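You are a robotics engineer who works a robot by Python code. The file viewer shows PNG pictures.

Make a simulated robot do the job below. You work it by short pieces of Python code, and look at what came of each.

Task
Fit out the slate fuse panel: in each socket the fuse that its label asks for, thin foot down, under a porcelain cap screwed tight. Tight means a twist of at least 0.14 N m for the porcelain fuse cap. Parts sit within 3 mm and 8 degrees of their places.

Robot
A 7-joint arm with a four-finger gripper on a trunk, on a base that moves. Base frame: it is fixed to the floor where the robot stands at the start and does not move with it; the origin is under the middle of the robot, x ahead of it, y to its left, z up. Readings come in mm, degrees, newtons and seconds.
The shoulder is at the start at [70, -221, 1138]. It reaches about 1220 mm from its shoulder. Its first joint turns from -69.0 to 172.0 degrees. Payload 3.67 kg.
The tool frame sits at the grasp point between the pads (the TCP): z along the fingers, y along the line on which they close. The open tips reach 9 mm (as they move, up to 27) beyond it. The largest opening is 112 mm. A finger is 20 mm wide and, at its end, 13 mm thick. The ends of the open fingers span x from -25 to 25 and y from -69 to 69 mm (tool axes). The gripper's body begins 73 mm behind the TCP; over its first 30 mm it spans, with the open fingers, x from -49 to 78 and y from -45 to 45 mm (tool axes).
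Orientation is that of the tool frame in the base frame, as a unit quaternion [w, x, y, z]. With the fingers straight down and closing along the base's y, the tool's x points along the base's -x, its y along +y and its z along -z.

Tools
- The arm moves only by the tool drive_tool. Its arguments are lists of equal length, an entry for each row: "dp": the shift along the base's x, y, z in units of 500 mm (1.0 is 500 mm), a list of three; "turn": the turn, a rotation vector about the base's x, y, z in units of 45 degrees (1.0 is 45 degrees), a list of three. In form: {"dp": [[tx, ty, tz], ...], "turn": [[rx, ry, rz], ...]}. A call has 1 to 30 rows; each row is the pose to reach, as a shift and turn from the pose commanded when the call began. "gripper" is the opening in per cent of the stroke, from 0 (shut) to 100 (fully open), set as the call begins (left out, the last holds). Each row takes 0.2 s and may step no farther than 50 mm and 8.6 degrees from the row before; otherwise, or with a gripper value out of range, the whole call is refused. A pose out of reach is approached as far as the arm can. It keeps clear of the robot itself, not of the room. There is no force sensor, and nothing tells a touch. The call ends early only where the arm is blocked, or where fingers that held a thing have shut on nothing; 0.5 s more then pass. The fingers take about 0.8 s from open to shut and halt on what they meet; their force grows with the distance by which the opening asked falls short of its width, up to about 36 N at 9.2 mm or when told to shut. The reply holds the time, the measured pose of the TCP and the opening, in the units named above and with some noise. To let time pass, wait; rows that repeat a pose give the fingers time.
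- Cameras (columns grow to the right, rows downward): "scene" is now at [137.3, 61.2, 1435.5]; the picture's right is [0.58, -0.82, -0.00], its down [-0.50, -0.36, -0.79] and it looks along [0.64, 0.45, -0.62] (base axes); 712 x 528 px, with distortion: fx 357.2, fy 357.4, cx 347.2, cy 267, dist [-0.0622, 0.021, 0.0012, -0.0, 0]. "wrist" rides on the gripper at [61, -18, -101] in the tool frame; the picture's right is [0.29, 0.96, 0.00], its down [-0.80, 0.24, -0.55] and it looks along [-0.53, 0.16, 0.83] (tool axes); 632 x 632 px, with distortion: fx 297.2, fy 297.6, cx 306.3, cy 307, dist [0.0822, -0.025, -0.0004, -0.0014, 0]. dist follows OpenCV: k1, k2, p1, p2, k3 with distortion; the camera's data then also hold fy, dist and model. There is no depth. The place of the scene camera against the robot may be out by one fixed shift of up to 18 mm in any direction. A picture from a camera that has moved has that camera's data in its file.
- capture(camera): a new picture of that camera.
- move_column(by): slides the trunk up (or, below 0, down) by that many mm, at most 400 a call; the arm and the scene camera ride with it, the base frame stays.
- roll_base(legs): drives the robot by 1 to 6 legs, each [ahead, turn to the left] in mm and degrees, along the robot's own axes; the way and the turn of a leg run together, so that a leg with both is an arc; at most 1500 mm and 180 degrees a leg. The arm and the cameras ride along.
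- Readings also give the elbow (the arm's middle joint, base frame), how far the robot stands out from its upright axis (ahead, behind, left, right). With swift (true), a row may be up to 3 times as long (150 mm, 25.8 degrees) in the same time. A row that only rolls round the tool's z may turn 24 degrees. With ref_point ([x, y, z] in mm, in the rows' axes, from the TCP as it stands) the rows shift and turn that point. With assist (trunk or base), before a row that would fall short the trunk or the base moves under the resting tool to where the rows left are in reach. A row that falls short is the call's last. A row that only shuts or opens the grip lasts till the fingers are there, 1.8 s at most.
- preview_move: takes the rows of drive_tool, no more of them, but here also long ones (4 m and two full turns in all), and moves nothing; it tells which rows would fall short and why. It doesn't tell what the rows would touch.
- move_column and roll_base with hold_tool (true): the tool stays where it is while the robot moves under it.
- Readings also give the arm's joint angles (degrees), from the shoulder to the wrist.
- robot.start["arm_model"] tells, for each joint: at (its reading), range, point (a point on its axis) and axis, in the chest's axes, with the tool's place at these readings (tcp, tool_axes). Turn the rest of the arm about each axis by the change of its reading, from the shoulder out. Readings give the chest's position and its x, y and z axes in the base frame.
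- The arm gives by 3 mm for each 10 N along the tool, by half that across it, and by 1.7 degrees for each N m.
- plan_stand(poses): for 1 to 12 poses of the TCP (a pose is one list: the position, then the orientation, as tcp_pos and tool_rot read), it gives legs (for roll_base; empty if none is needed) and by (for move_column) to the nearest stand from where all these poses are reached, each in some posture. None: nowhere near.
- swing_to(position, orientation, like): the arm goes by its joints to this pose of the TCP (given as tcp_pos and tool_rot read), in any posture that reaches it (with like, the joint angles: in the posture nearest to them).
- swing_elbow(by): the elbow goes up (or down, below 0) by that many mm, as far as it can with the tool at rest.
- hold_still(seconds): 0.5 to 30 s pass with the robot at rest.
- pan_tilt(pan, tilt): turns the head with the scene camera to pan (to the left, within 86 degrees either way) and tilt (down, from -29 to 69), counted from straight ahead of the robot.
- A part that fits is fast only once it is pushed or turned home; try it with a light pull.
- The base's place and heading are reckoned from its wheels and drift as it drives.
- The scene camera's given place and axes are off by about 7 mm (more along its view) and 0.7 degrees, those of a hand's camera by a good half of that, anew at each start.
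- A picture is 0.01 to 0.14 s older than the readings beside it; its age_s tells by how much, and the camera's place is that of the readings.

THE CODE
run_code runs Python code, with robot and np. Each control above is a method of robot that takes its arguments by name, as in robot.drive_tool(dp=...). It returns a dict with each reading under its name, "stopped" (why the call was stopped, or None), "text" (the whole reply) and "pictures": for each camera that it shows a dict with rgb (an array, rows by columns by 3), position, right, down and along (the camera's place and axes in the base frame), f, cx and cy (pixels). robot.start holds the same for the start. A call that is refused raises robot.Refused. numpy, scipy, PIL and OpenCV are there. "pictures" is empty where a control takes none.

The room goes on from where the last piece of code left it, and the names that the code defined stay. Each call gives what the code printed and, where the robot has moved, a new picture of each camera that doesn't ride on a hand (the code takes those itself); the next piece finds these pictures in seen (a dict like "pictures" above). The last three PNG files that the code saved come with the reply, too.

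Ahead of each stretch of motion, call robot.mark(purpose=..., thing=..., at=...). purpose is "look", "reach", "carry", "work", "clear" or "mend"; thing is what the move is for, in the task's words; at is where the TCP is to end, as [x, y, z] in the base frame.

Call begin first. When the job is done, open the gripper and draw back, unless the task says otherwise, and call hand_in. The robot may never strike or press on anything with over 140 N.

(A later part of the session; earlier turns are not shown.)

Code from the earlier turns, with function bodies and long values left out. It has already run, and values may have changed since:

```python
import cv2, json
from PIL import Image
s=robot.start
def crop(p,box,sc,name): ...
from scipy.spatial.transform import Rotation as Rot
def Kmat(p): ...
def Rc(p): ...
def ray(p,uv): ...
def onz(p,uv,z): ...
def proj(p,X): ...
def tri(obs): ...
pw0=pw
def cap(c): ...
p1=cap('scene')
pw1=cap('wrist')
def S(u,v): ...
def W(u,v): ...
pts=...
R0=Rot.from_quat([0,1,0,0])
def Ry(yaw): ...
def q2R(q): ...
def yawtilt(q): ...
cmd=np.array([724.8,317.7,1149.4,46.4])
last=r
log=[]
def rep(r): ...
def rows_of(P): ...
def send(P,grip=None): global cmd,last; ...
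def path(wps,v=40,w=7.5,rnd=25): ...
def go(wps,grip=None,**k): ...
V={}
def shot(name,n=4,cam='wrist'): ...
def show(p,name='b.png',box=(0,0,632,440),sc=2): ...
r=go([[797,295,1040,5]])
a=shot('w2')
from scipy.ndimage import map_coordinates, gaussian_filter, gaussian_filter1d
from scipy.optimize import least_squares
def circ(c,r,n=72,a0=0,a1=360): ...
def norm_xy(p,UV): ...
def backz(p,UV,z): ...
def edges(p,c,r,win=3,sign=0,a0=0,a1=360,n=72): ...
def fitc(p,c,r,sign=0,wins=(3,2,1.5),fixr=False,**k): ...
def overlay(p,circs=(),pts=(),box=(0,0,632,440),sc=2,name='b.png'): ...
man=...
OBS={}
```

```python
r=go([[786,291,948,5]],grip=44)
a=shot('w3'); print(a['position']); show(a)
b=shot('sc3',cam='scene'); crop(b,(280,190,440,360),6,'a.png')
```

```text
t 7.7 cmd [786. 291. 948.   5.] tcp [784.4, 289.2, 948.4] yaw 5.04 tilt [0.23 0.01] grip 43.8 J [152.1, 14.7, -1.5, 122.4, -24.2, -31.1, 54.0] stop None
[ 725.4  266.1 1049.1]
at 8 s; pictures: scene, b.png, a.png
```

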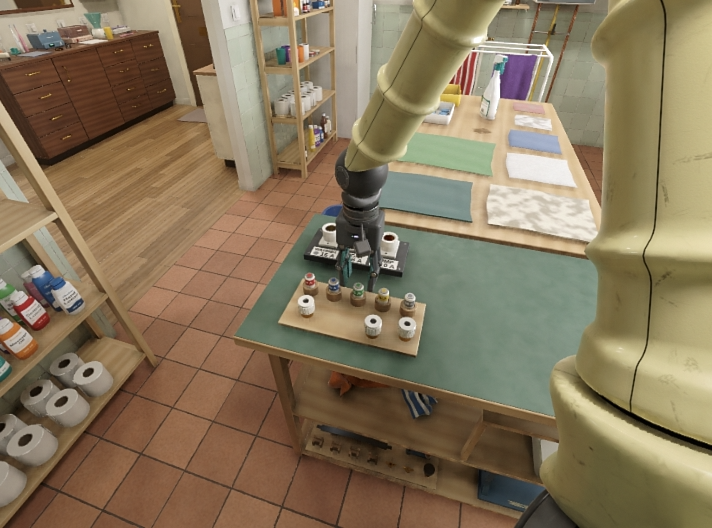

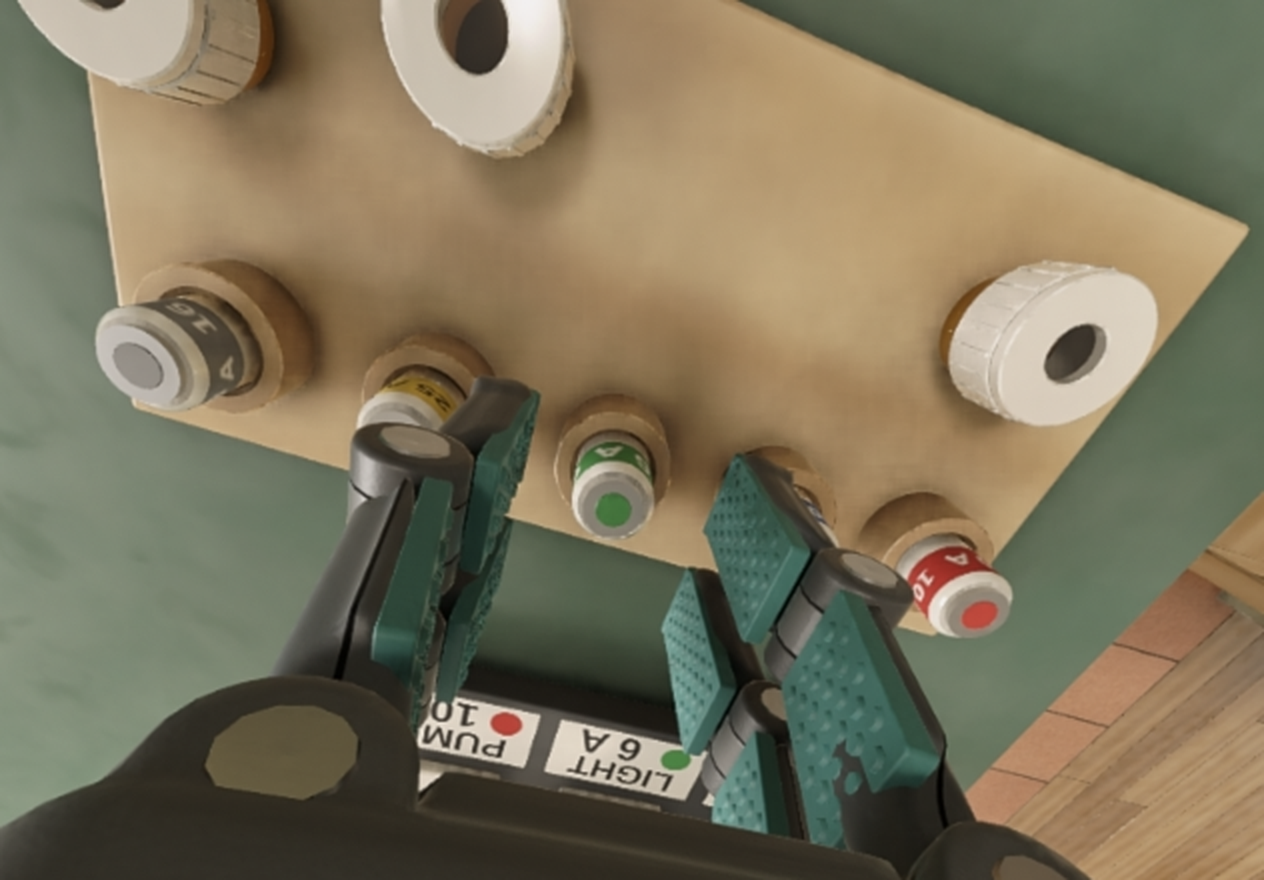

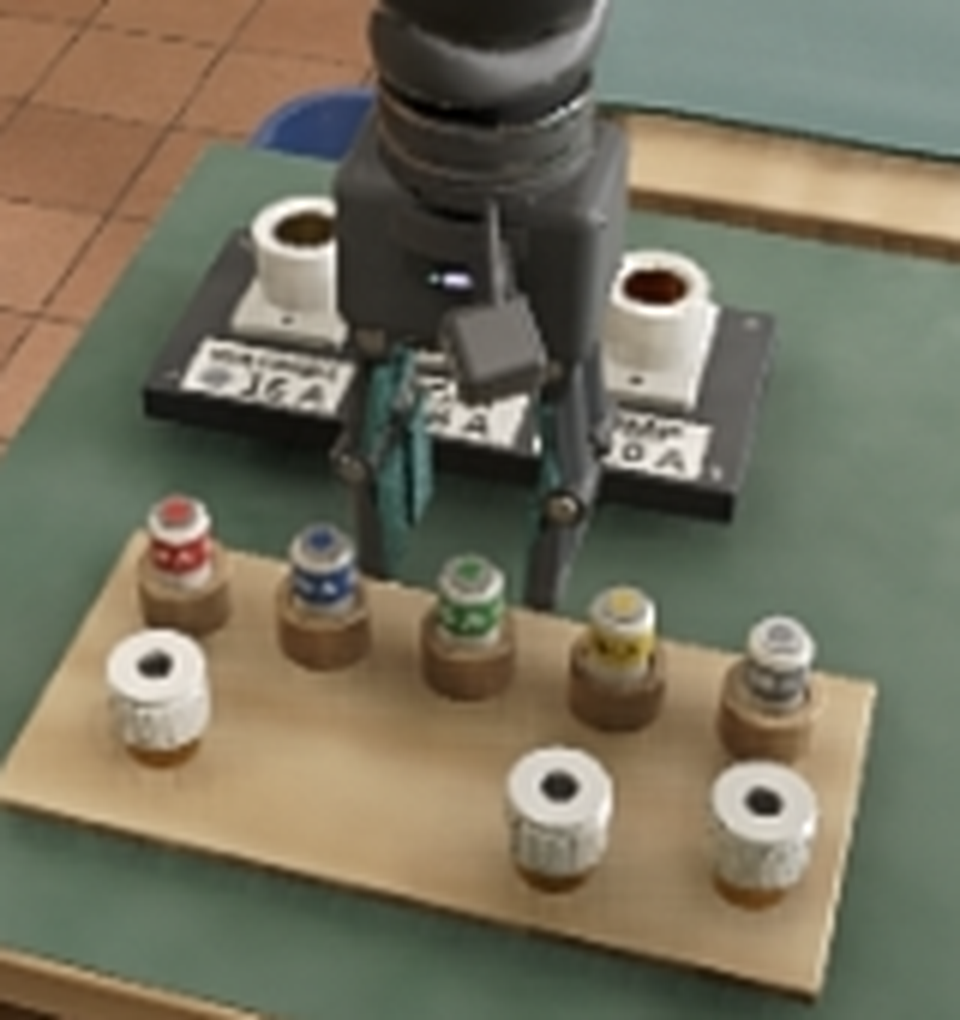

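```python
crop(V['w3'],(210,175,420,385),6,'a.png')
crop(V['w2'],(385,250,545,440),6,'b.png')
crop(V['w2'],(50,160,190,345),6,'c.png')
for v in ('w1','w2','w3'):
    p=V[v]; R=q2R(p['rot']); print(R.inv().apply(p['position']-p['tcp']), np.round((R.inv()*Rot.from_matrix(Rc(p))).as_rotvec(degrees=True),2))
R=q2R(s['tool_rot']);print(R.inv().apply(pw0['position']-s['tcp_pos']), np.round((R.inv()*Rot.from_matrix(Rc(pw0))).as_rotvec(degrees=True),2))
```

```text
[  62.1   -18.37 -102.3 ] [-28.89 -21.54  71.09]
[ 61.69 -16.46 -99.7 ] [-28.82 -21.75  70.96]
[  61.2   -17.81 -100.46] [-28.83 -21.48  71.14]
[  62.5   -18.   -100.56] [-28.98 -21.4   71.  ]
at 8 s; pictures: a.png, b.png, c.png
```

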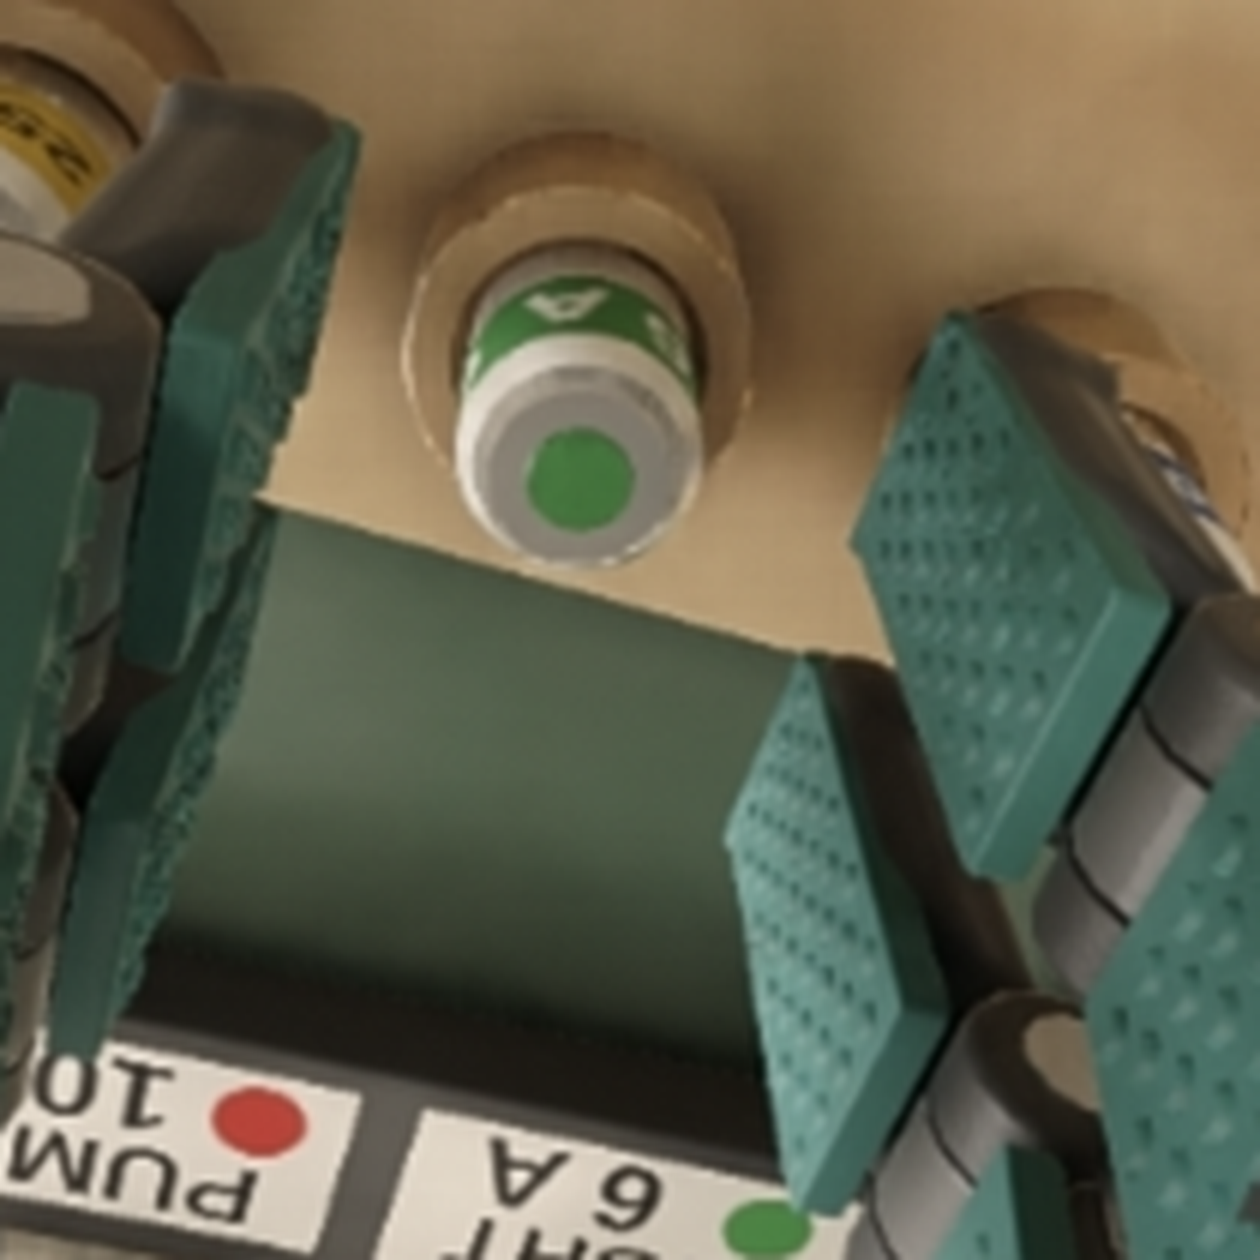

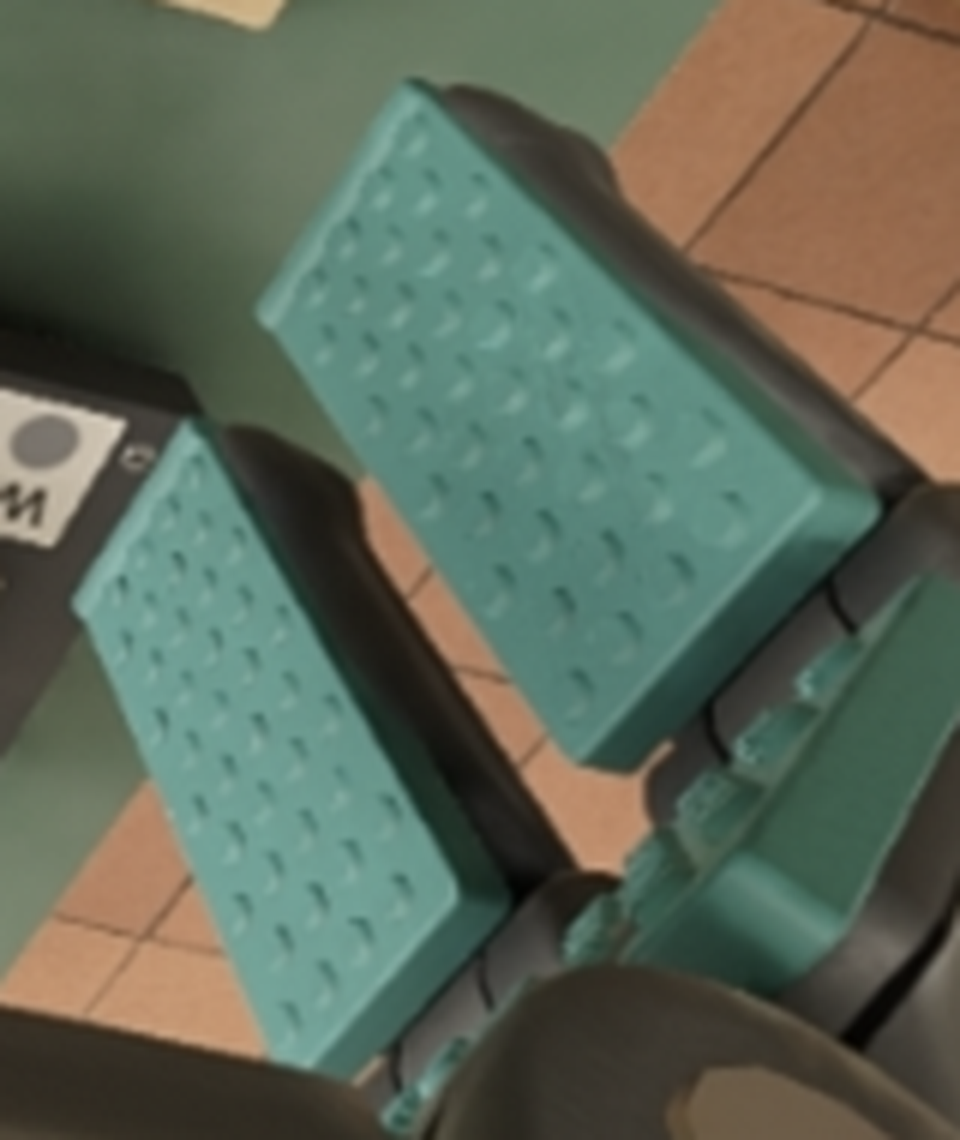

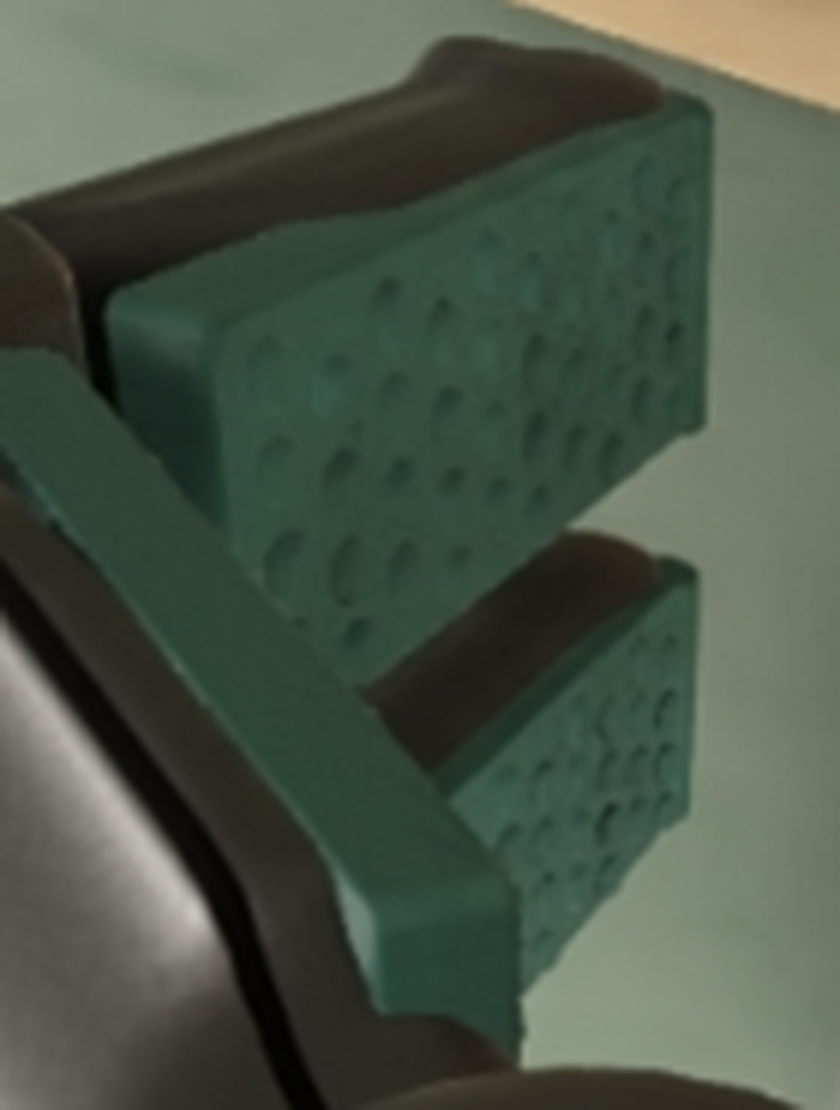

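```python
tn=np.array([61.3,-17.8,-100.8]); Rn=Rot.from_rotvec([-28.88,-21.54,71.05],degrees=True)
def toolpose(p):
    R=Rot.from_matrix(Rc(p))*Rn.inv(); return np.array(p['position'])-R.apply(tn),R
def mk(p,t,R):
    q=dict(p); q['position']=t; q['right'],q['down'],q['along']=R.as_matrix().T; return q
def camtool(h,p=None): return mk(V['w1'] if p is None else p,tn+h[:3],Rot.from_rotvec(h[3:6],degrees=True)*Rn)
def corr(p,h,e=np.zeros(6)):
    t,R=toolpose(p); R=Rot.from_rotvec(e[3:],degrees=True)*R
    return mk(p,t+e[:3]+R.apply(tn+h[:3]),R*Rot.from_rotvec(h[3:6],degrees=True)*Rn)
def C(o,sc,L): return np.array([(o[0]+u/sc-.5,o[1]+v/sc-.5) for u,v in L])
F=[(112.2,1,C((385,250),6,[(408,75),(254,315),(189,416),(70,606)]),0),(112.2,-1,C((50,160),6,[(713,103),(706,432),(699,567),(688,818)]),0),
   (43.9,1,C((210,175),6,[(950,310),(849,544),(804,654),(723,843)]),1),(43.9,-1,C((210,175),6,[(361,127),(303,396),(277,510),(np.nan,np.nan)]),1)]
def fres(h,f):
    out=[]
    for w,sg,U,i in F:
        X=[[x,sg*(w/2+f[2]),f[3+i]] for x in (f[0],f[1],-f[1],-f[0])]
        out.append(np.nan_to_num(proj(camtool(h),X)-U).ravel()/.7)
    return np.r_[np.concatenate(out),(f[0]-25)/.7,(f[1]-5)/.7,f[2]/.7,(f[3]-9)/.7]
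o=least_squares(lambda x:np.r_[fres(x[:6],x[6:]),x[:3]/3,x[3:6]/.35],np.r_[np.zeros(6),25,5,0,9,25]); print(o.x,o.fun)
H=o.x[:6]; FM=o.x[6:]
man['w3']={'red':(980,615),'green':(613,510),'grey':(137,365)}
OBS={k:v for k,v in OBS.items() if k[1][0]!='c'}
for k,uv in man['w3'].items():
    c,r_,E,e=fitc(V['w3'],onz(V['w3'],W(*uv),900),4.6); print(k,c,r_,len(E),e); OBS['w3',k]=E
for v,k,uv in [('w1','c1',(672,441)),('w1','c2',(552,157)),('w2','c1',(920,261)),('w2','c2',(525,38)),('w3','c1',(1075,353)),('w3','c2',(473,27))]:
    c,r_,E,e=fitc(V[v],onz(V[v],W(*uv),895),5.5,sign=1); print(v,k,c,r_,len(E),e); OBS[v,k]=E
PT={('w1','b1'):W(753,456),('w2','b1'):W(1055,180),('w3','b1'):W(1249,229),('w1','b2'):W(262,99),('w2','b2'):W(264,317),('w3','b2'):W(134,405),('w1','b3'):W(583,550),('w2','b3'):W(859,509),('w3','b3'):W(934,636)}
FE={'red':[778,402,900,4.6],'blue':[782,346,900,4.6],'green':[786,290,900,4.6],'yellow':[790,234,900,4.6],'grey':[794,178,900,4.6],'c1':[712,376,895,5.5],'c2':[712,234,895,5.5],'s1':[960,426,900,22.5],'s2':[967,350,900,22.5],'s3':[974,275,900,22.5],'b1':[670,425,845,0],'b2':[830,150,845,0],'b3':[810,435,845,0]}
EV={}
def BA(verbose=True,sp=.35,sr=.06):
    global H,FM
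    vs=sorted({k[0] for k in list(OBS)+list(PT)}); fs=[f for f in FE if any(k[1]==f for k in list(OBS)+list(PT))]
    x0=np.r_[H,FM,np.concatenate([EV.get(v,np.zeros(6)) for v in vs]),np.concatenate([FE[f] for f in fs])]
    NX={k:norm_xy(V[k[0]],E[::max(1,len(E)//18)]) for k,E in OBS.items()}
    nf=6+len(FM)
    def un(x): return x[:6],x[6:nf],dict(zip(vs,x[nf:nf+6*len(vs)].reshape(-1,6))),dict(zip(fs,x[nf+6*len(vs):].reshape(-1,4)))
    def res(x,d=None):
        h,f,ev,fe=un(x); P={v:corr(V[v],h,ev[v]) for v in vs}; out=[fres(h,f),h[:3]/3,h[3:]/.35]
        for v in vs: out+= [ev[v][:3]/sp,ev[v][3:]/sr]
        for (v,k),xy in NX.items():
            p=P[v]; c=fe[k]; D=np.c_[xy,np.ones(len(xy))]@Rc(p).T; lam=(c[2]-p['position'][2])/D[:,2]; X=p['position']+D*lam[:,None]
            e=(np.linalg.norm(X[:,:2]-c[:2],axis=1)-c[3])/lam*297; out.append(e/.7)
            if d is not None: d[v,k]=round(float(np.sqrt(np.mean(e**2))),2)
        for (v,k),uv in PT.items():
            e=proj(P[v],fe[k][:3])[0]-uv; out.append(e/.6)
            if d is not None: d[v,k]=round(float(np.linalg.norm(e)),2)
        for g in GROUPS:
            g=[k for k in g if k in fe]
            if len(g)>1: A=np.array([fe[k][2:] for k in g]); out.append(((A-A.mean(0))/[.2,.15]).ravel())
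        out.append(np.array([fe[k][3] for k in fs if FE[k][3]<.5]))
        return np.concatenate(out)
    o=least_squares(res,x0,loss='soft_l1',x_scale='jac',max_nfev=30); H,FM,ev,fe=un(o.x); EV.update(ev); FE.update(fe)
    sd=un(np.sqrt(np.diag(np.linalg.pinv(o.jac.T@o.jac))))
    print('H',H,'+-',sd[0],'FM',FM)
    if verbose:
        for v in vs: print(v,ev[v],'tool-cmd',toolpose(V[v])[0]-V[v]['cmd'][:3])
        for f in fs: print(f,fe[f],'+-',sd[3][f][:3])
        d={};res(o.x,d);print({k:v for k,v in d.items() if v>.45})
GROUPS=[['red','blue','green','yellow','grey'],['c1','c2','c3'],['s1','s2','s3'],['b1','b2','b3']]
BA()
def P(v): return corr(V[v],H,EV.get(v,np.zeros(6)))
```

```text
[-1.74  1.12 -3.64 -0.1  -0.05  0.01 25.27  4.96  0.28  9.2  26.14] [-0.36  0.17 -0.07 -0.02 -0.06  0.38  0.36 -0.31 -0.17 -0.22 -0.55 -0.14  0.02  0.59  0.28 -0.41  0.02 -0.5  -0.22  1.07  0.03 -0.37  0.19 -0.02  0.18 -0.15
  0.22 -0.11  0.41  0.22  0.    0.    0.39 -0.05  0.4   0.28 -0.58  0.37 -1.21 -0.29 -0.14  0.04]
red [777.13 402.55 900.  ] 4.827620623620034 70 0.0585158101406722
green [785.39 290.14 900.  ] 4.840278639763485 68 0.05840167286638387
grey [793.64 177.8  900.  ] 4.939811407152738 72 0.039517356956277006
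w1 c1 [715.07 376.94 895.  ] 6.155737757674941 67 0.11667942515871355
w1 c2 [712.68 231.79 895.  ] 6.2229697860782185 72 0.03614678683952244
w2 c1 [712.78 377.75 895.  ] 6.285668017466813 72 0.047822072446680686
w2 c2 [710.33 232.74 895.  ] 6.409731318879143 59 0.09742687010814777
w3 c1 [712.59 377.21 895.  ] 6.345952764113264 72 0.044903258161063775
w3 c2 [710.1  232.96 895.  ] 6.338869981546566 45 0.03428533039775239
H [-1.95  1.33 -3.67 -0.04  0.01  0.05] +- [0.43 0.39 0.88 0.13 0.13 0.11] FM [25.23  4.94  0.22  9.12 25.98]
w1 [-0.63  0.02  0.01  0.02  0.05 -0.03] tool-cmd [-0.12 -0.77  1.4 ]
w2 [ 0.09 -0.1  -0.14 -0.    0.   -0.02] tool-cmd [-0.76 -0.25  1.99]
w3 [ 0.29  0.08  0.13 -0.04 -0.02  0.05] tool-cmd [-1.62 -1.86 -0.02]
red [778.18 401.33 906.82   4.67] +- [0.59 0.62 1.21]
blue [782.25 346.33 906.82   4.68] +- [0.56 0.46 1.22]
green [786.3  291.28 906.8    4.74] +- [0.52 0.35 1.22]
yellow [790.64 235.97 906.82   4.61] +- [0.53 0.4  1.22]
grey [794.39 181.18 906.81   4.83] +- [0.55 0.53 1.21]
c1 [714.57 379.95 897.17   6.36] +- [0.55 0.59 1.3 ]
c2 [712.06 234.19 897.16   6.39] +- [0.47 0.4  1.32]
s1 [958.47 425.75 907.55  22.22] +- [2.67 1.63 3.13]
s2 [964.98 351.01 907.54  22.21] +- [2.85 0.95 3.14]
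s3 [971.69 276.14 907.53  22.14] +- [2.98 0.59 3.14]
b1 [671.64 426.97 857.18   0.  ] +- [0.8  1.05 1.67]
b2 [830.51 149.81 857.15   0.  ] +- [0.91 0.87 1.67]
b3 [809.55 437.25 857.17   0.  ] +- [0.9  1.16 1.67]
{('w2', 'b2'): 0.57, ('w3', 'b2'): 0.94, ('w1', 'b3'): 0.56}
at 8 s; pictures: none, as the robot has not moved
```

```python
def here(v):
    t,R=toolpose(V[v]); e=EV.get(v,np.zeros(6)); M=(Rot.from_rotvec(e[3:],degrees=True)*R*R0.inv()).as_matrix()
    return t+e[:3],np.degrees(np.arctan2(M[1,0],M[0,0])),np.degrees(M[:2,2])
r=go([[787.6,293.0,919.5,5]],v=20)
a=shot('w4'); print(here('w4')); 
def add(v,ks,show=True,**kw):
    for k in ks:
        sg=0 if k in GROUPS[0] else (1 if k[0] in 'ci' else -1)
        try:
            c,r_,E,e=fitc(P(v),FE[k][:3],FE[k][3],sign=sg,**kw); print(v,k,c,round(r_,2),len(E),round(e,2),'d',c-FE[k][:3])
            if len(E)>20: OBS[v,k]=E
        except Exception as ex: print(k,'fail',ex)
add('w4',['red','green','grey','c1','c2'])
overlay(P('w4'),pts=[E for k,E in OBS.items() if k[0]=='w4'])
```

```text
t 8.9 cmd [787.6 293.  919.5   5. ] tcp [786.9, 293.1, 918.8] yaw 5.04 tilt [ 0.23 -0.1 ] grip 43.8 J [148.7, 14.2, -1.6, 121.9, -24.4, -28.0, 54.3] stop None
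(array([786.86, 293.77, 919.16]), np.float64(5.136607017943106), array([ 0.17, -0.09]))
w4 red [778.32 403.09 906.82] 4.88 69 0.11 d [0.14 1.76 0.  ]
w4 green [786.56 292.29 906.8 ] 4.72 71 0.09 d [0.26 1.01 0.  ]
w4 grey [794.72 181.66 906.81] 4.86 34 0.03 d [0.33 0.48 0.  ]
w4 c1 [714.31 381.2  897.17] 6.43 72 0.03 d [-0.25  1.25  0.  ]
c2 fail OpenCV(4.12.0) /io/opencv/modules/calib3d/src/undistort.dispatch.cpp:347: error: (-215:Assertion failed) CV_IS_MAT(_src) && CV_IS_MAT(_dst) && (_src->rows == 1 || _src->cols == 1) && (_dst->rows == 1 || _dst->cols == 1) && _src->cols + _src->rows - 1 == _dst->rows + _dst->cols - 1 && (CV_MAT_TYPE(_src->type) == CV_32FC2 || CV_MAT_TYPE(_src->type) == CV_64FC2) && (CV_MAT_TYPE(_dst->type) == CV_32FC2 || CV_MAT_TYPE(_dst->type) == CV_64FC2) in function 'cvUndistortPointsInternal'
at 9 s; pictures: scene, b.png
```

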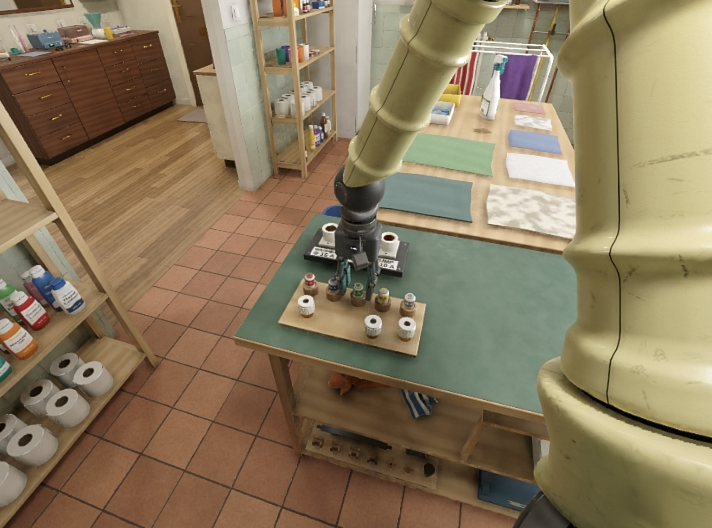

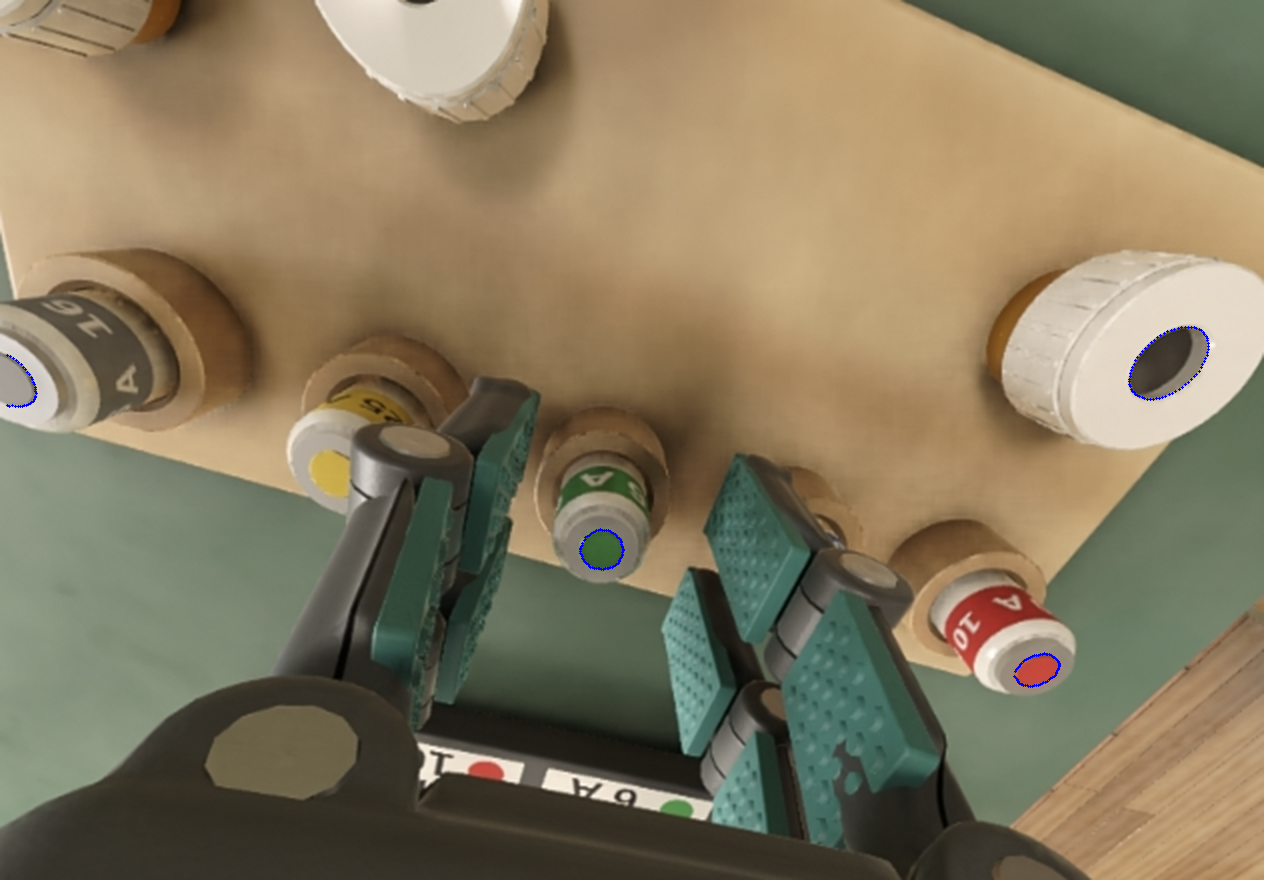

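```python
BA(sp=.6,sr=.08)
r=send([[787.2,291.8,919.8,5]]*3,grip=13)
a=shot('w5'); print(here('w5')); add('w5',['red','grey','c1'])
def intool(v,z,r,sign=0,c=(0,0),**k):
    pc=camtool(H,V[v]); c,r_,E,e=fitc(pc,[c[0],c[1],z],r,sign=sign,**k); print('in tool',c,round(r_,2),len(E),round(e,2)); return c,r_,E
c,r_,E=intool('w5',13,4.72)
overlay(P('w5'),pts=[E],box=(210,175,420,385),sc=5)
```

```text
H [-1.84  1.41 -3.7  -0.   -0.02  0.05] +- [0.44 0.39 0.9  0.13 0.15 0.11] FM [25.25  4.95  0.24  9.13 26.  ]
w1 [-0.79  0.14 -0.08  0.03  0.04 -0.02] tool-cmd [-0.12 -0.77  1.4 ]
w2 [ 0.07  0.07 -0.06  0.02  0.01 -0.  ] tool-cmd [-0.76 -0.25  1.99]
w3 [ 0.32  0.27  0.44 -0.04 -0.04  0.07] tool-cmd [-1.62 -1.86 -0.02]
w4 [ 0.13 -0.72 -0.23 -0.04  0.02 -0.04] tool-cmd [-0.74  0.77 -0.34]
red [778.01 401.08 907.63   4.72] +- [0.61 0.77 1.3 ]
blue [782.11 346.26 907.61   4.67] +- [0.59 0.59 1.31]
green [786.17 291.39 907.59   4.71] +- [0.56 0.47 1.3 ]
yellow [790.5  236.2  907.61   4.6 ] +- [0.58 0.52 1.31]
grey [794.28 181.55 907.59   4.82] +- [0.6  0.66 1.29]
c1 [714.57 379.97 897.53   6.37] +- [0.56 0.72 1.37]
c2 [712.11 234.34 897.53   6.39] +- [0.52 0.52 1.39]
s1 [958.8  426.14 907.34  22.26] +- [2.86 1.82 3.4 ]
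s2 [965.34 351.29 907.34  22.25] +- [3.04 1.08 3.41]
s3 [972.1  276.31 907.33  22.18] +- [3.18 0.69 3.41]
b1 [671.8  426.73 857.85   0.  ] +- [0.8  1.16 1.78]
b2 [830.44 150.12 857.82   0.  ] +- [0.94 0.98 1.77]
b3 [809.42 437.09 857.84   0.  ] +- [0.92 1.29 1.78]
{('w2', 'b2'): 0.52, ('w3', 'b2'): 0.8, ('w1', 'b3'): 0.53}
t 9.5 cmd [787.2 291.8 919.8   5. ] tcp [786.9, 290.4, 920.7] yaw 5.04 tilt [ 0.35 -0.1 ] grip 19.0 J [149.0, 14.3, -1.7, 122.1, -24.4, -28.1, 54.2] stop None
(array([786.65, 290.82, 919.39]), np.float64(5.04405057896347), array([0.25, 0.11]))
w5 red [776.68 400.24 907.63] 6.08 42 0.21 d [-1.34 -0.85  0.  ]
w5 grey [793.54 181.38 907.59] 4.78 48 0.04 d [-0.74 -0.18  0.  ]
w5 c1 [714.65 377.9  897.53] 6.32 72 0.04 d [ 0.08 -2.07  0.  ]
in tool [ 0.15  0.4  13.  ] 4.73 63 0.09
at 10 s; pictures: scene, b.png
```

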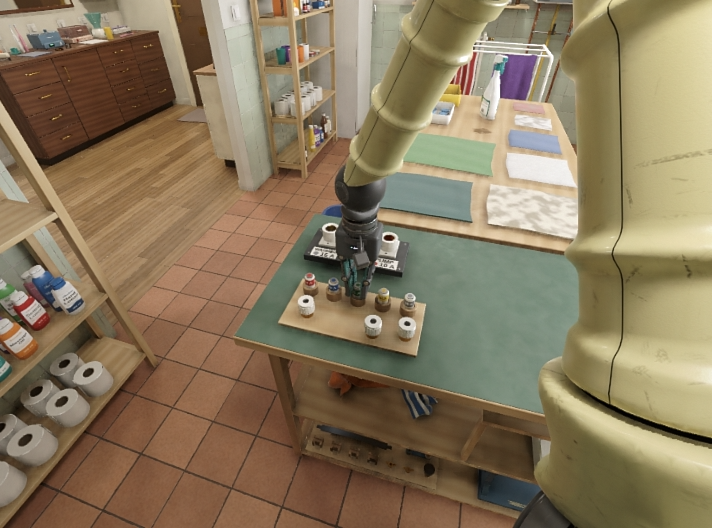

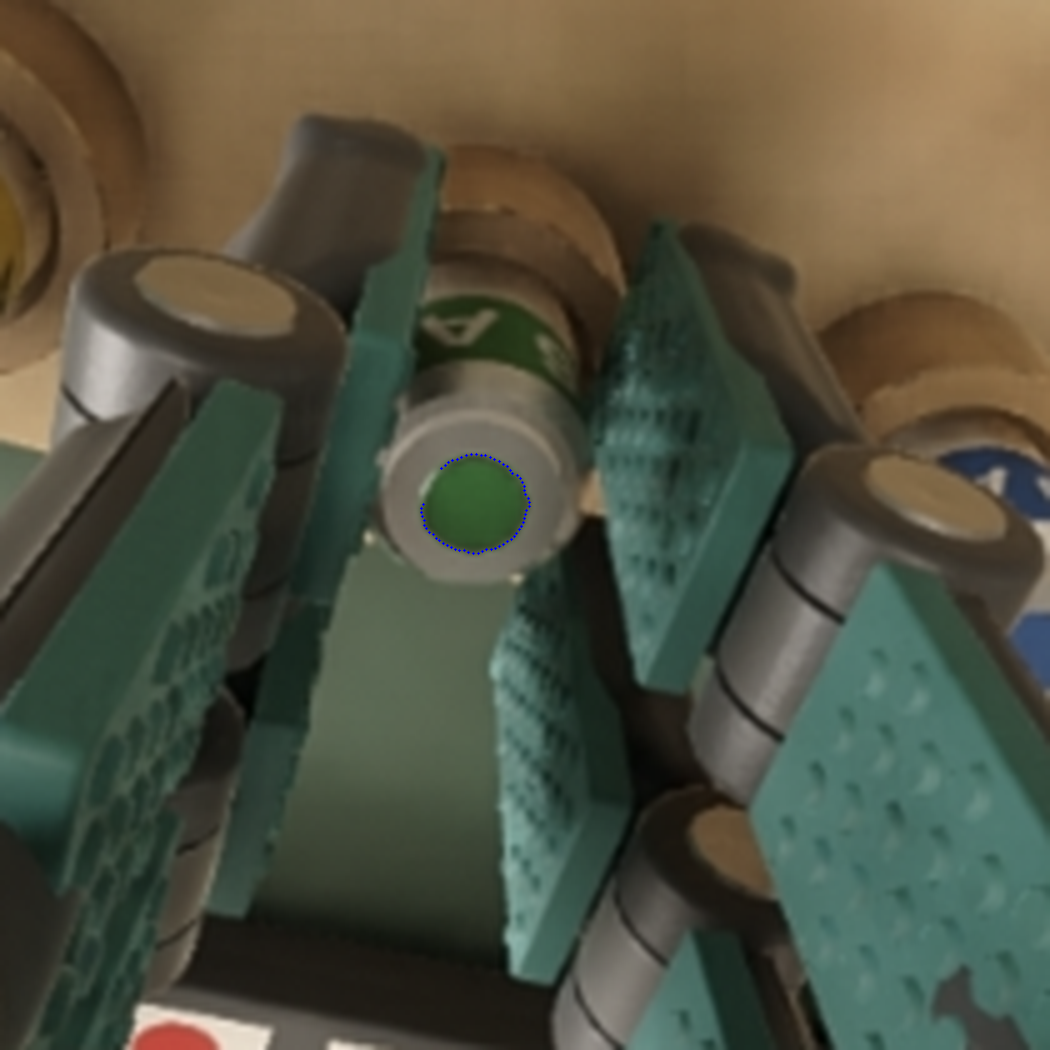

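```python
del OBS['w5','red']
robot.mark(purpose='carry',thing='6 A fuse to the LIGHT socket',at=[965,351,937])
r=go([[787,291.8,995,5],[964,351,995,5]],v=38,rnd=40)
a=shot('w6'); print(here('w6')); c,r_,E=intool('w6',13,4.72)
overlay(P('w6'),circs=[(FE[k][:3],FE[k][3]) for k in GROUPS[2]])
b=shot('sc6',cam='scene'); crop(b,(300,170,420,290),8,'a.png')
```

```text
t 11.9 cmd [964. 351. 995.   5.] tcp [965.3, 349.4, 995.6] yaw 5.04 tilt [ 0.23 -0.1 ] grip 19.0 J [143.3, 20.9, 1.1, 94.7, -23.0, -49.5, 44.8] stop None
(array([965.13, 349.21, 997.63]), np.float64(5.021012338698219), array([ 0.21, -0.12]))
in tool [ 0.13  0.38 13.  ] 4.74 64 0.09
at 12 s; pictures: scene, b.png, a.png
```

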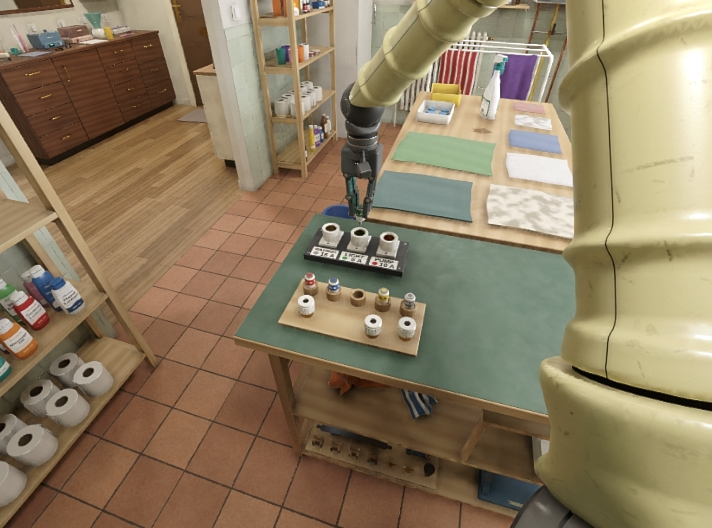

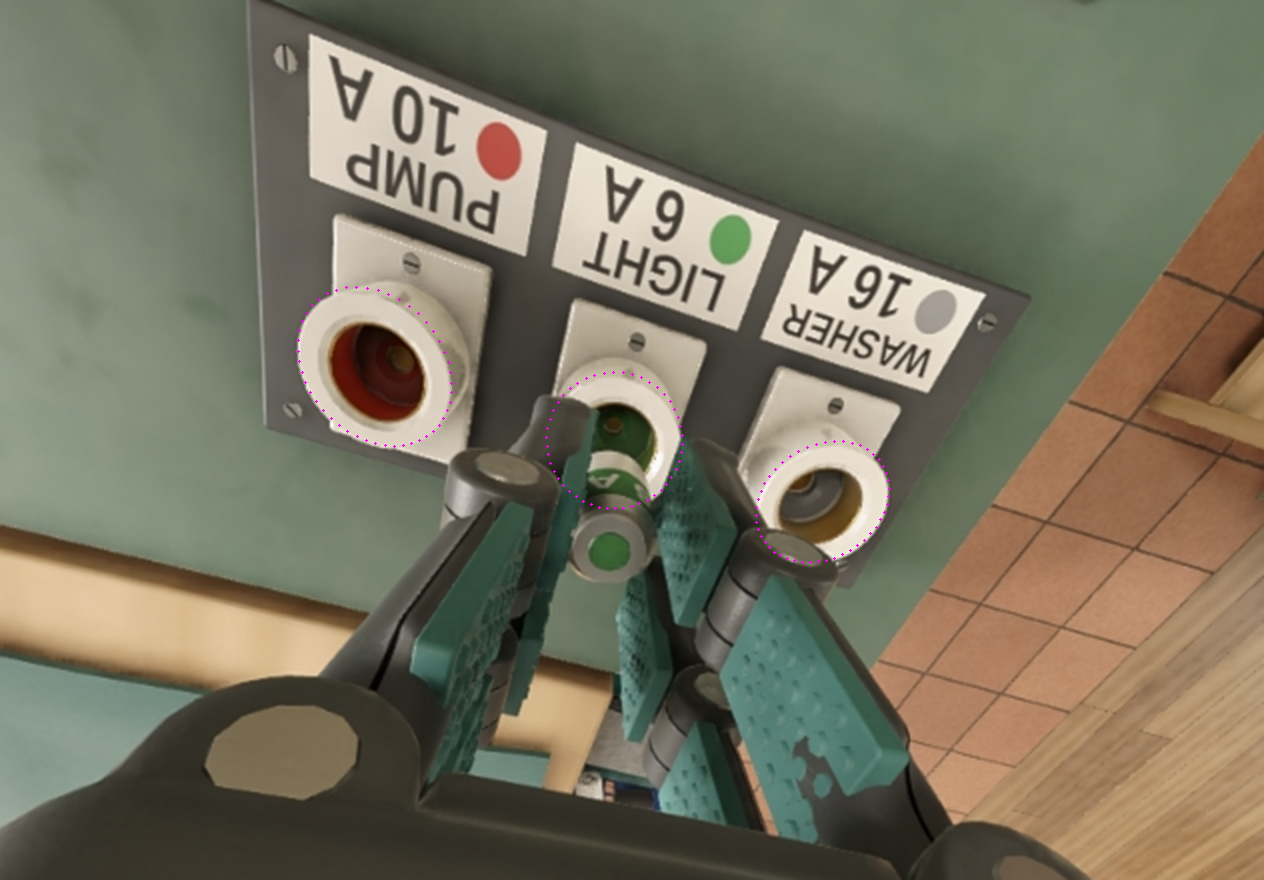

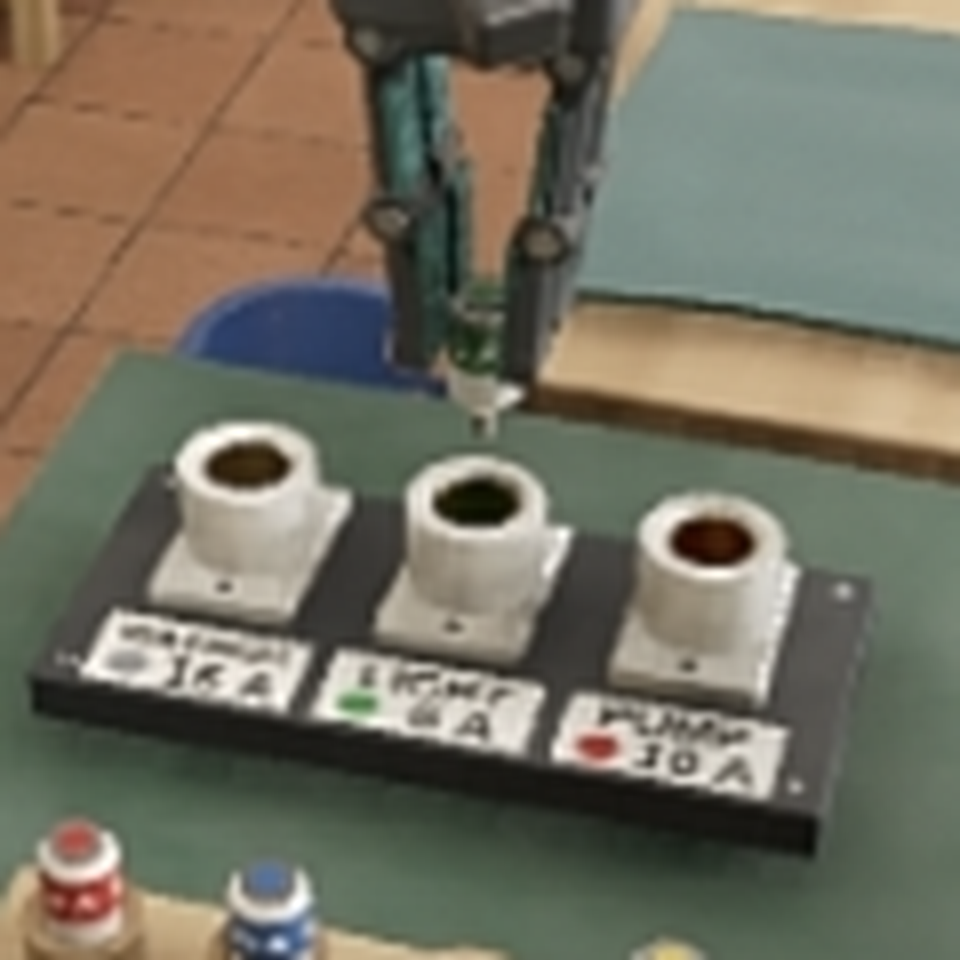

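```python
for i in '123': FE['i'+i]=np.r_[FE['s'+i][:3],14.3]
GROUPS+= [['i1','i2','i3'],['d1','d2','d3']]
add('w1',['i1']);add('w2',['i1','i2','i3']);add('w6',['i1','i2','i3','s1','s3'])
dm={'d1':{'w1':(486,606),'w2':(784,646),'w6':(936,311)},'d2':{'w1':(419,529),'w2':(660,616),'w6':(730,239)},'d3':{'w2':(529,583),'w3':(506,724),'w6':(499,151)}}
for k,m in dm.items():
    X,e=tri([(P(v),W(*uv)) for v,uv in m.items()]); print(k,X,e); FE[k]=np.r_[X,7]
    for v,uv in m.items():
        c,r_,E,e=fitc(P(v),onz(P(v),W(*uv),X[2]),7,sign=1,wins=(2,1.5,1.5)); print(v,k,c,r_,len(E),e); OBS[v,k]=E
BA(sp=.6,sr=.08)
def axis_z(p,uv,xy):
    o,d=ray(p,uv); t=np.dot(np.array(xy)-o[:2],d[:2])/np.dot(d[:2],d[:2]); X=o+t*d; return X[2],X[:2]-xy
print(axis_z(P('w6'),W(400,358),FE['i3'][:2]),axis_z(P('w6'),W(613,425),FE['i2'][:2]))
overlay(P('w6'),pts=[E for k,E in OBS.items() if k[0]=='w6'],box=(140,120,460,300),sc=5)
```

```text
w1 i1 [957.34 425.31 907.34] 13.75 69 0.15 d [-1.47 -0.82  0.  ]
w2 i1 [956.97 425.12 907.34] 13.67 64 0.15 d [-1.83 -1.02  0.  ]
w2 i2 [963.65 350.6  907.34] 13.75 64 0.14 d [-1.69 -0.7   0.  ]
w2 i3 [970.33 276.46 907.33] 13.53 63 0.11 d [-1.77  0.16  0.  ]
w6 i1 [959.5  425.88 907.34] 14.11 56 0.1 d [ 0.69 -0.25  0.  ]
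w6 i2 [965.07 351.38 907.34] 13.2 33 0.14 d [-0.27  0.09  0.  ]
w6 i3 [972.59 276.8  907.33] 13.9 64 0.17 d [0.49 0.49 0.  ]
w6 s1 [959.97 426.69 907.34] 22.22 48 0.14 d [1.16 0.55 0.  ]
w6 s3 [973.34 276.01 907.33] 21.96 59 0.14 d [ 1.23 -0.3   0.  ]
d1 [894.4  441.08 869.02] [array([0.6, 0.1]), array([-0. ,  0.7]), array([-1.2, -0.4])]
w1 d1 [894.44 441.61 869.02] 6.38527531650929 72 0.15326477188515852
w2 d1 [894.28 441.6  869.02] 6.500666988604469 72 0.003512664979121727
w6 d1 [894.73 442.17 869.02] 6.634919963205039 72 0.05054721476253832
d2 [901.18 365.99 868.41] [array([0.1, 0.3]), array([ 0.1, -0.1]), array([-0.7, -0.2])]
w1 d2 [901.32 366.61 868.41] 6.38498718717066 72 0.0036153007635935097
w2 d2 [901.39 366.6  868.41] 6.552017451399901 70 0.007426032616387079
w6 d2 [901.37 366.72 868.41] 6.617810141383822 72 0.00485415011336876
d3 [907.78 291.15 869.08] [array([-0.1,  0.1]), array([-0., -0.]), array([ 0.2, -0. ])]
w2 d3 [907.65 291.31 869.08] 6.516948717256845 71 0.09776927124320878
w3 d3 [907.88 291.38 869.08] 6.524259666076464 70 0.08650271424451983
w6 d3 [908.03 291.16 869.08] 6.617766933224602 72 0.04432320424721503
H [-1.69  1.5  -3.66  0.03 -0.08  0.07] +- [0.42 0.3  0.89 0.1  0.13 0.1 ] FM [25.26  4.95  0.24  9.12 25.97]
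w1 [-1.12 -0.03  0.2   0.01  0.03 -0.02] tool-cmd [-0.12 -0.77  1.4 ]
w2 [ 0.05 -0.07  0.02  0.04  0.01 -0.02] tool-cmd [-0.76 -0.25  1.99]
w3 [ 0.36  0.13  0.19 -0.03 -0.04  0.06] tool-cmd [-1.62 -1.86 -0.02]
w4 [ 0.22 -0.86 -0.57 -0.03  0.01 -0.05] tool-cmd [-0.74  0.77 -0.34]
w5 [0.16 0.9  0.83 0.01 0.01 0.  ] tool-cmd [-0.55 -0.98 -0.41]
w6 [-0.2  -0.03 -0.72 -0.02 -0.01  0.03] tool-cmd [ 1.13 -1.79  2.63]
red [778.3  401.36 906.91   4.74] +- [0.51 0.64 1.2 ]
blue [782.39 346.37 906.91   4.68] +- [0.5  0.48 1.22]
green [786.43 291.32 906.89   4.72] +- [0.48 0.39 1.21]
yellow [790.75 235.94 906.9    4.62] +- [0.5  0.43 1.22]
grey [794.51 181.11 906.9    4.84] +- [0.51 0.54 1.2 ]
c1 [714.66 380.23 896.67   6.39] +- [0.5  0.63 1.29]
c2 [712.11 234.12 896.67   6.41] +- [0.48 0.46 1.31]
s1 [959.88 426.51 906.67  22.29] +- [0.85 0.68 1.27]
s2 [966.41 351.37 906.68  22.29] +- [0.92 0.57 1.29]
s3 [973.22 275.95 906.66  22.06] +- [0.85 0.49 1.27]
b1 [671.87 427.04 856.97  -0.  ] +- [0.72 1.06 1.68]
b2 [830.87 149.52 856.94  -0.  ] +- [0.84 0.85 1.68]
b3 [809.91 437.48 856.96  -0.  ] +- [0.81 1.15 1.68]
i1 [959.62 426.5  905.11  14.02] +- [0.84 0.68 1.27]
i2 [965.85 351.19 905.22  13.7 ] +- [0.83 0.5  1.26]
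i3 [972.98 276.28 905.13  13.93] +- [0.84 0.49 1.26]
d1 [894.72 441.62 869.     6.56] +- [0.73 0.69 1.28]
d2 [901.35 366.33 869.01   6.55] +- [0.69 0.51 1.28]
d3 [907.98 291.14 869.01   6.56] +- [0.69 0.45 1.25]
{('w6', 'i2'): 0.48, ('w2', 'b2'): 0.51, ('w3', 'b2'): 0.78, ('w1', 'b3'): 0.53}
(np.float64(881.4613848731569), array([-0.26, -0.33])) (np.float64(881.933211515019), array([ 0.11, -0.29]))
at 12 s; pictures: b.png
```

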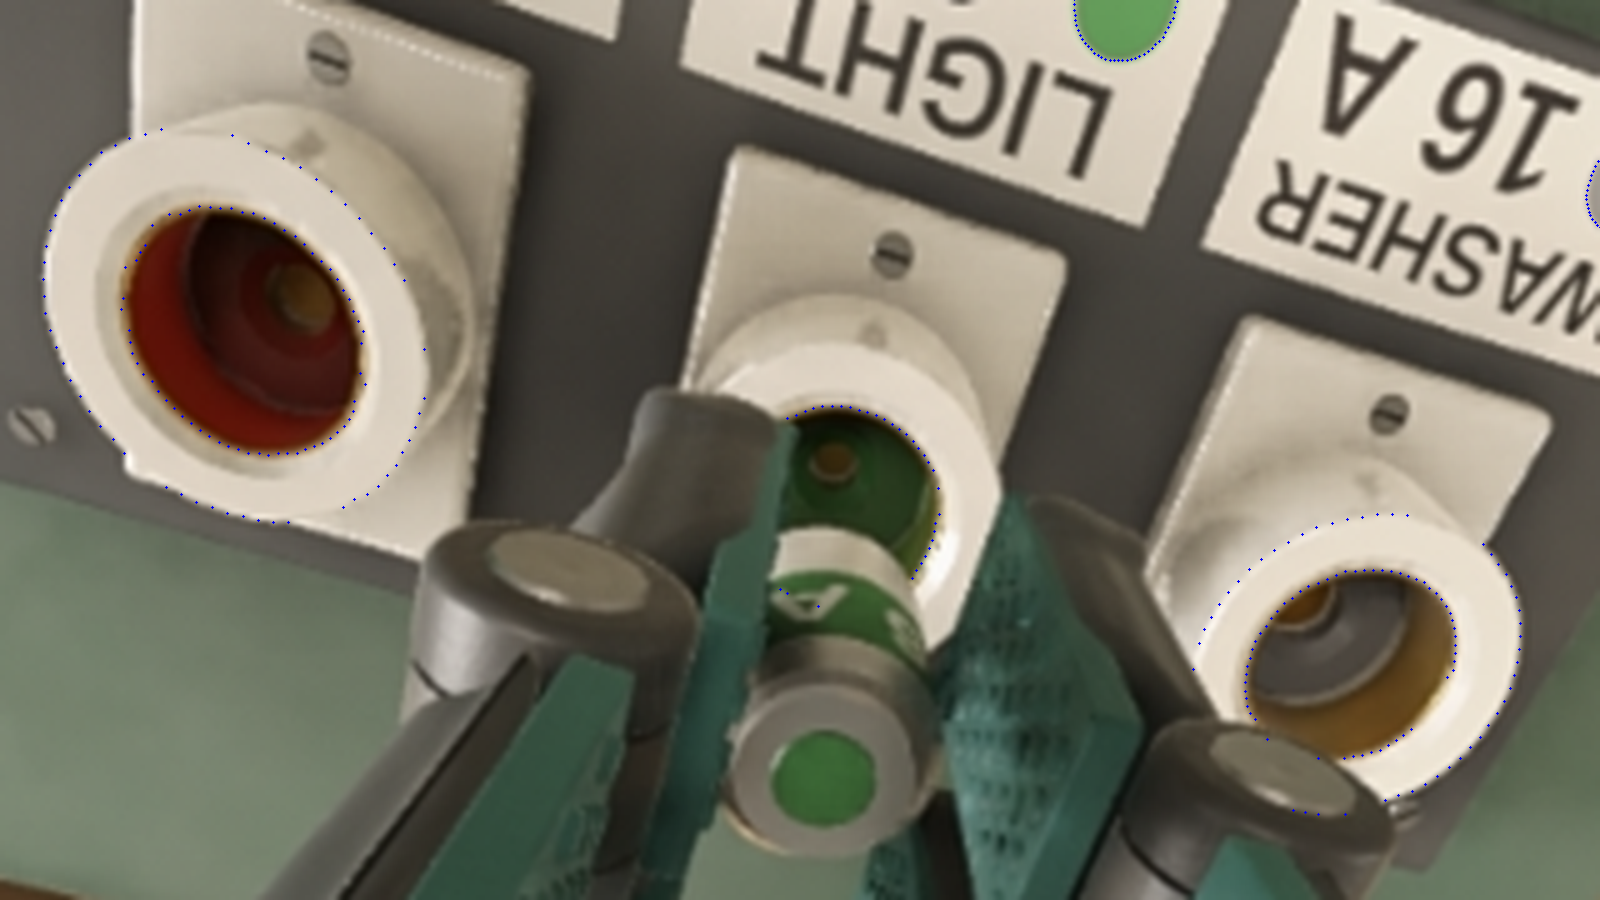

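```python
del OBS['w6','i2']
SK={'1':np.array([959.7,426.5]),'2':np.array([966.35,351.35]),'3':np.array([973.0,276.2])}
def locate(v,ks,**kw):
    add(v,ks,**kw); ks=[k for k in ks if (v,k) in OBS]
    def res(e):
        p=corr(V[v],H,e); out=[e[:3]/.7,e[3:]/.08]
        for k in ks:
            E=OBS[v,k]; X=backz(p,E[::max(1,len(E)//18)],FE[k][2]); out.append((np.linalg.norm(X[:,:2]-FE[k][:2],axis=1)-FE[k][3])/.3)
        return np.concatenate(out)
    o=least_squares(res,np.zeros(6),loss='cauchy'); EV[v]=o.x; t,y,tl=here(v); print('located',t,'yaw %.2f'%y,tl,'tool-cmd',t-V[v]['cmd'][:3]); return t
r=go([[967,351.2,975,5],[967.1,351.1,956,5]],v=14)
a=shot('w7'); t=locate('w7',['d1','d2','d3','i3']); c,r_,E=intool('w7',13,4.72)
overlay(P('w7'),circs=[(FE[k][:3],FE[k][3]) for k in GROUPS[2]],pts=[E for k,E in OBS.items() if k[0]=='w7'])
```

```text
t 13.9 cmd [967.1 351.1 956.    5. ] tcp [967.0, 350.2, 955.5] yaw 5.04 tilt [ 0.35 -0.1 ] grip 19.0 J [140.1, 20.8, 0.9, 94.8, -23.0, -46.2, 44.7] stop None
w7 d1 [-3147.36  -835.29   869.  ] 4245.12 3 0.0 d [-4042.07 -1276.92     0.  ]
w7 d2 [881.66 363.87 869.01] 27.77 7 0.05 d [-19.69  -2.46   0.  ]
w7 d3 [904.42 291.99 869.01] 11.21 6 0.02 d [-3.56  0.85  0.  ]
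w7 i3 [971.81 275.7  905.13] 14.06 58 0.11 d [-1.17 -0.58  0.  ]
located [967.64 350.27 956.37] yaw 4.99 [ 0.19 -0.05] tool-cmd [ 0.54 -0.83  0.37]
in tool [ 0.1   0.41 13.  ] 4.72 65 0.09
at 14 s; pictures: scene, b.png
```

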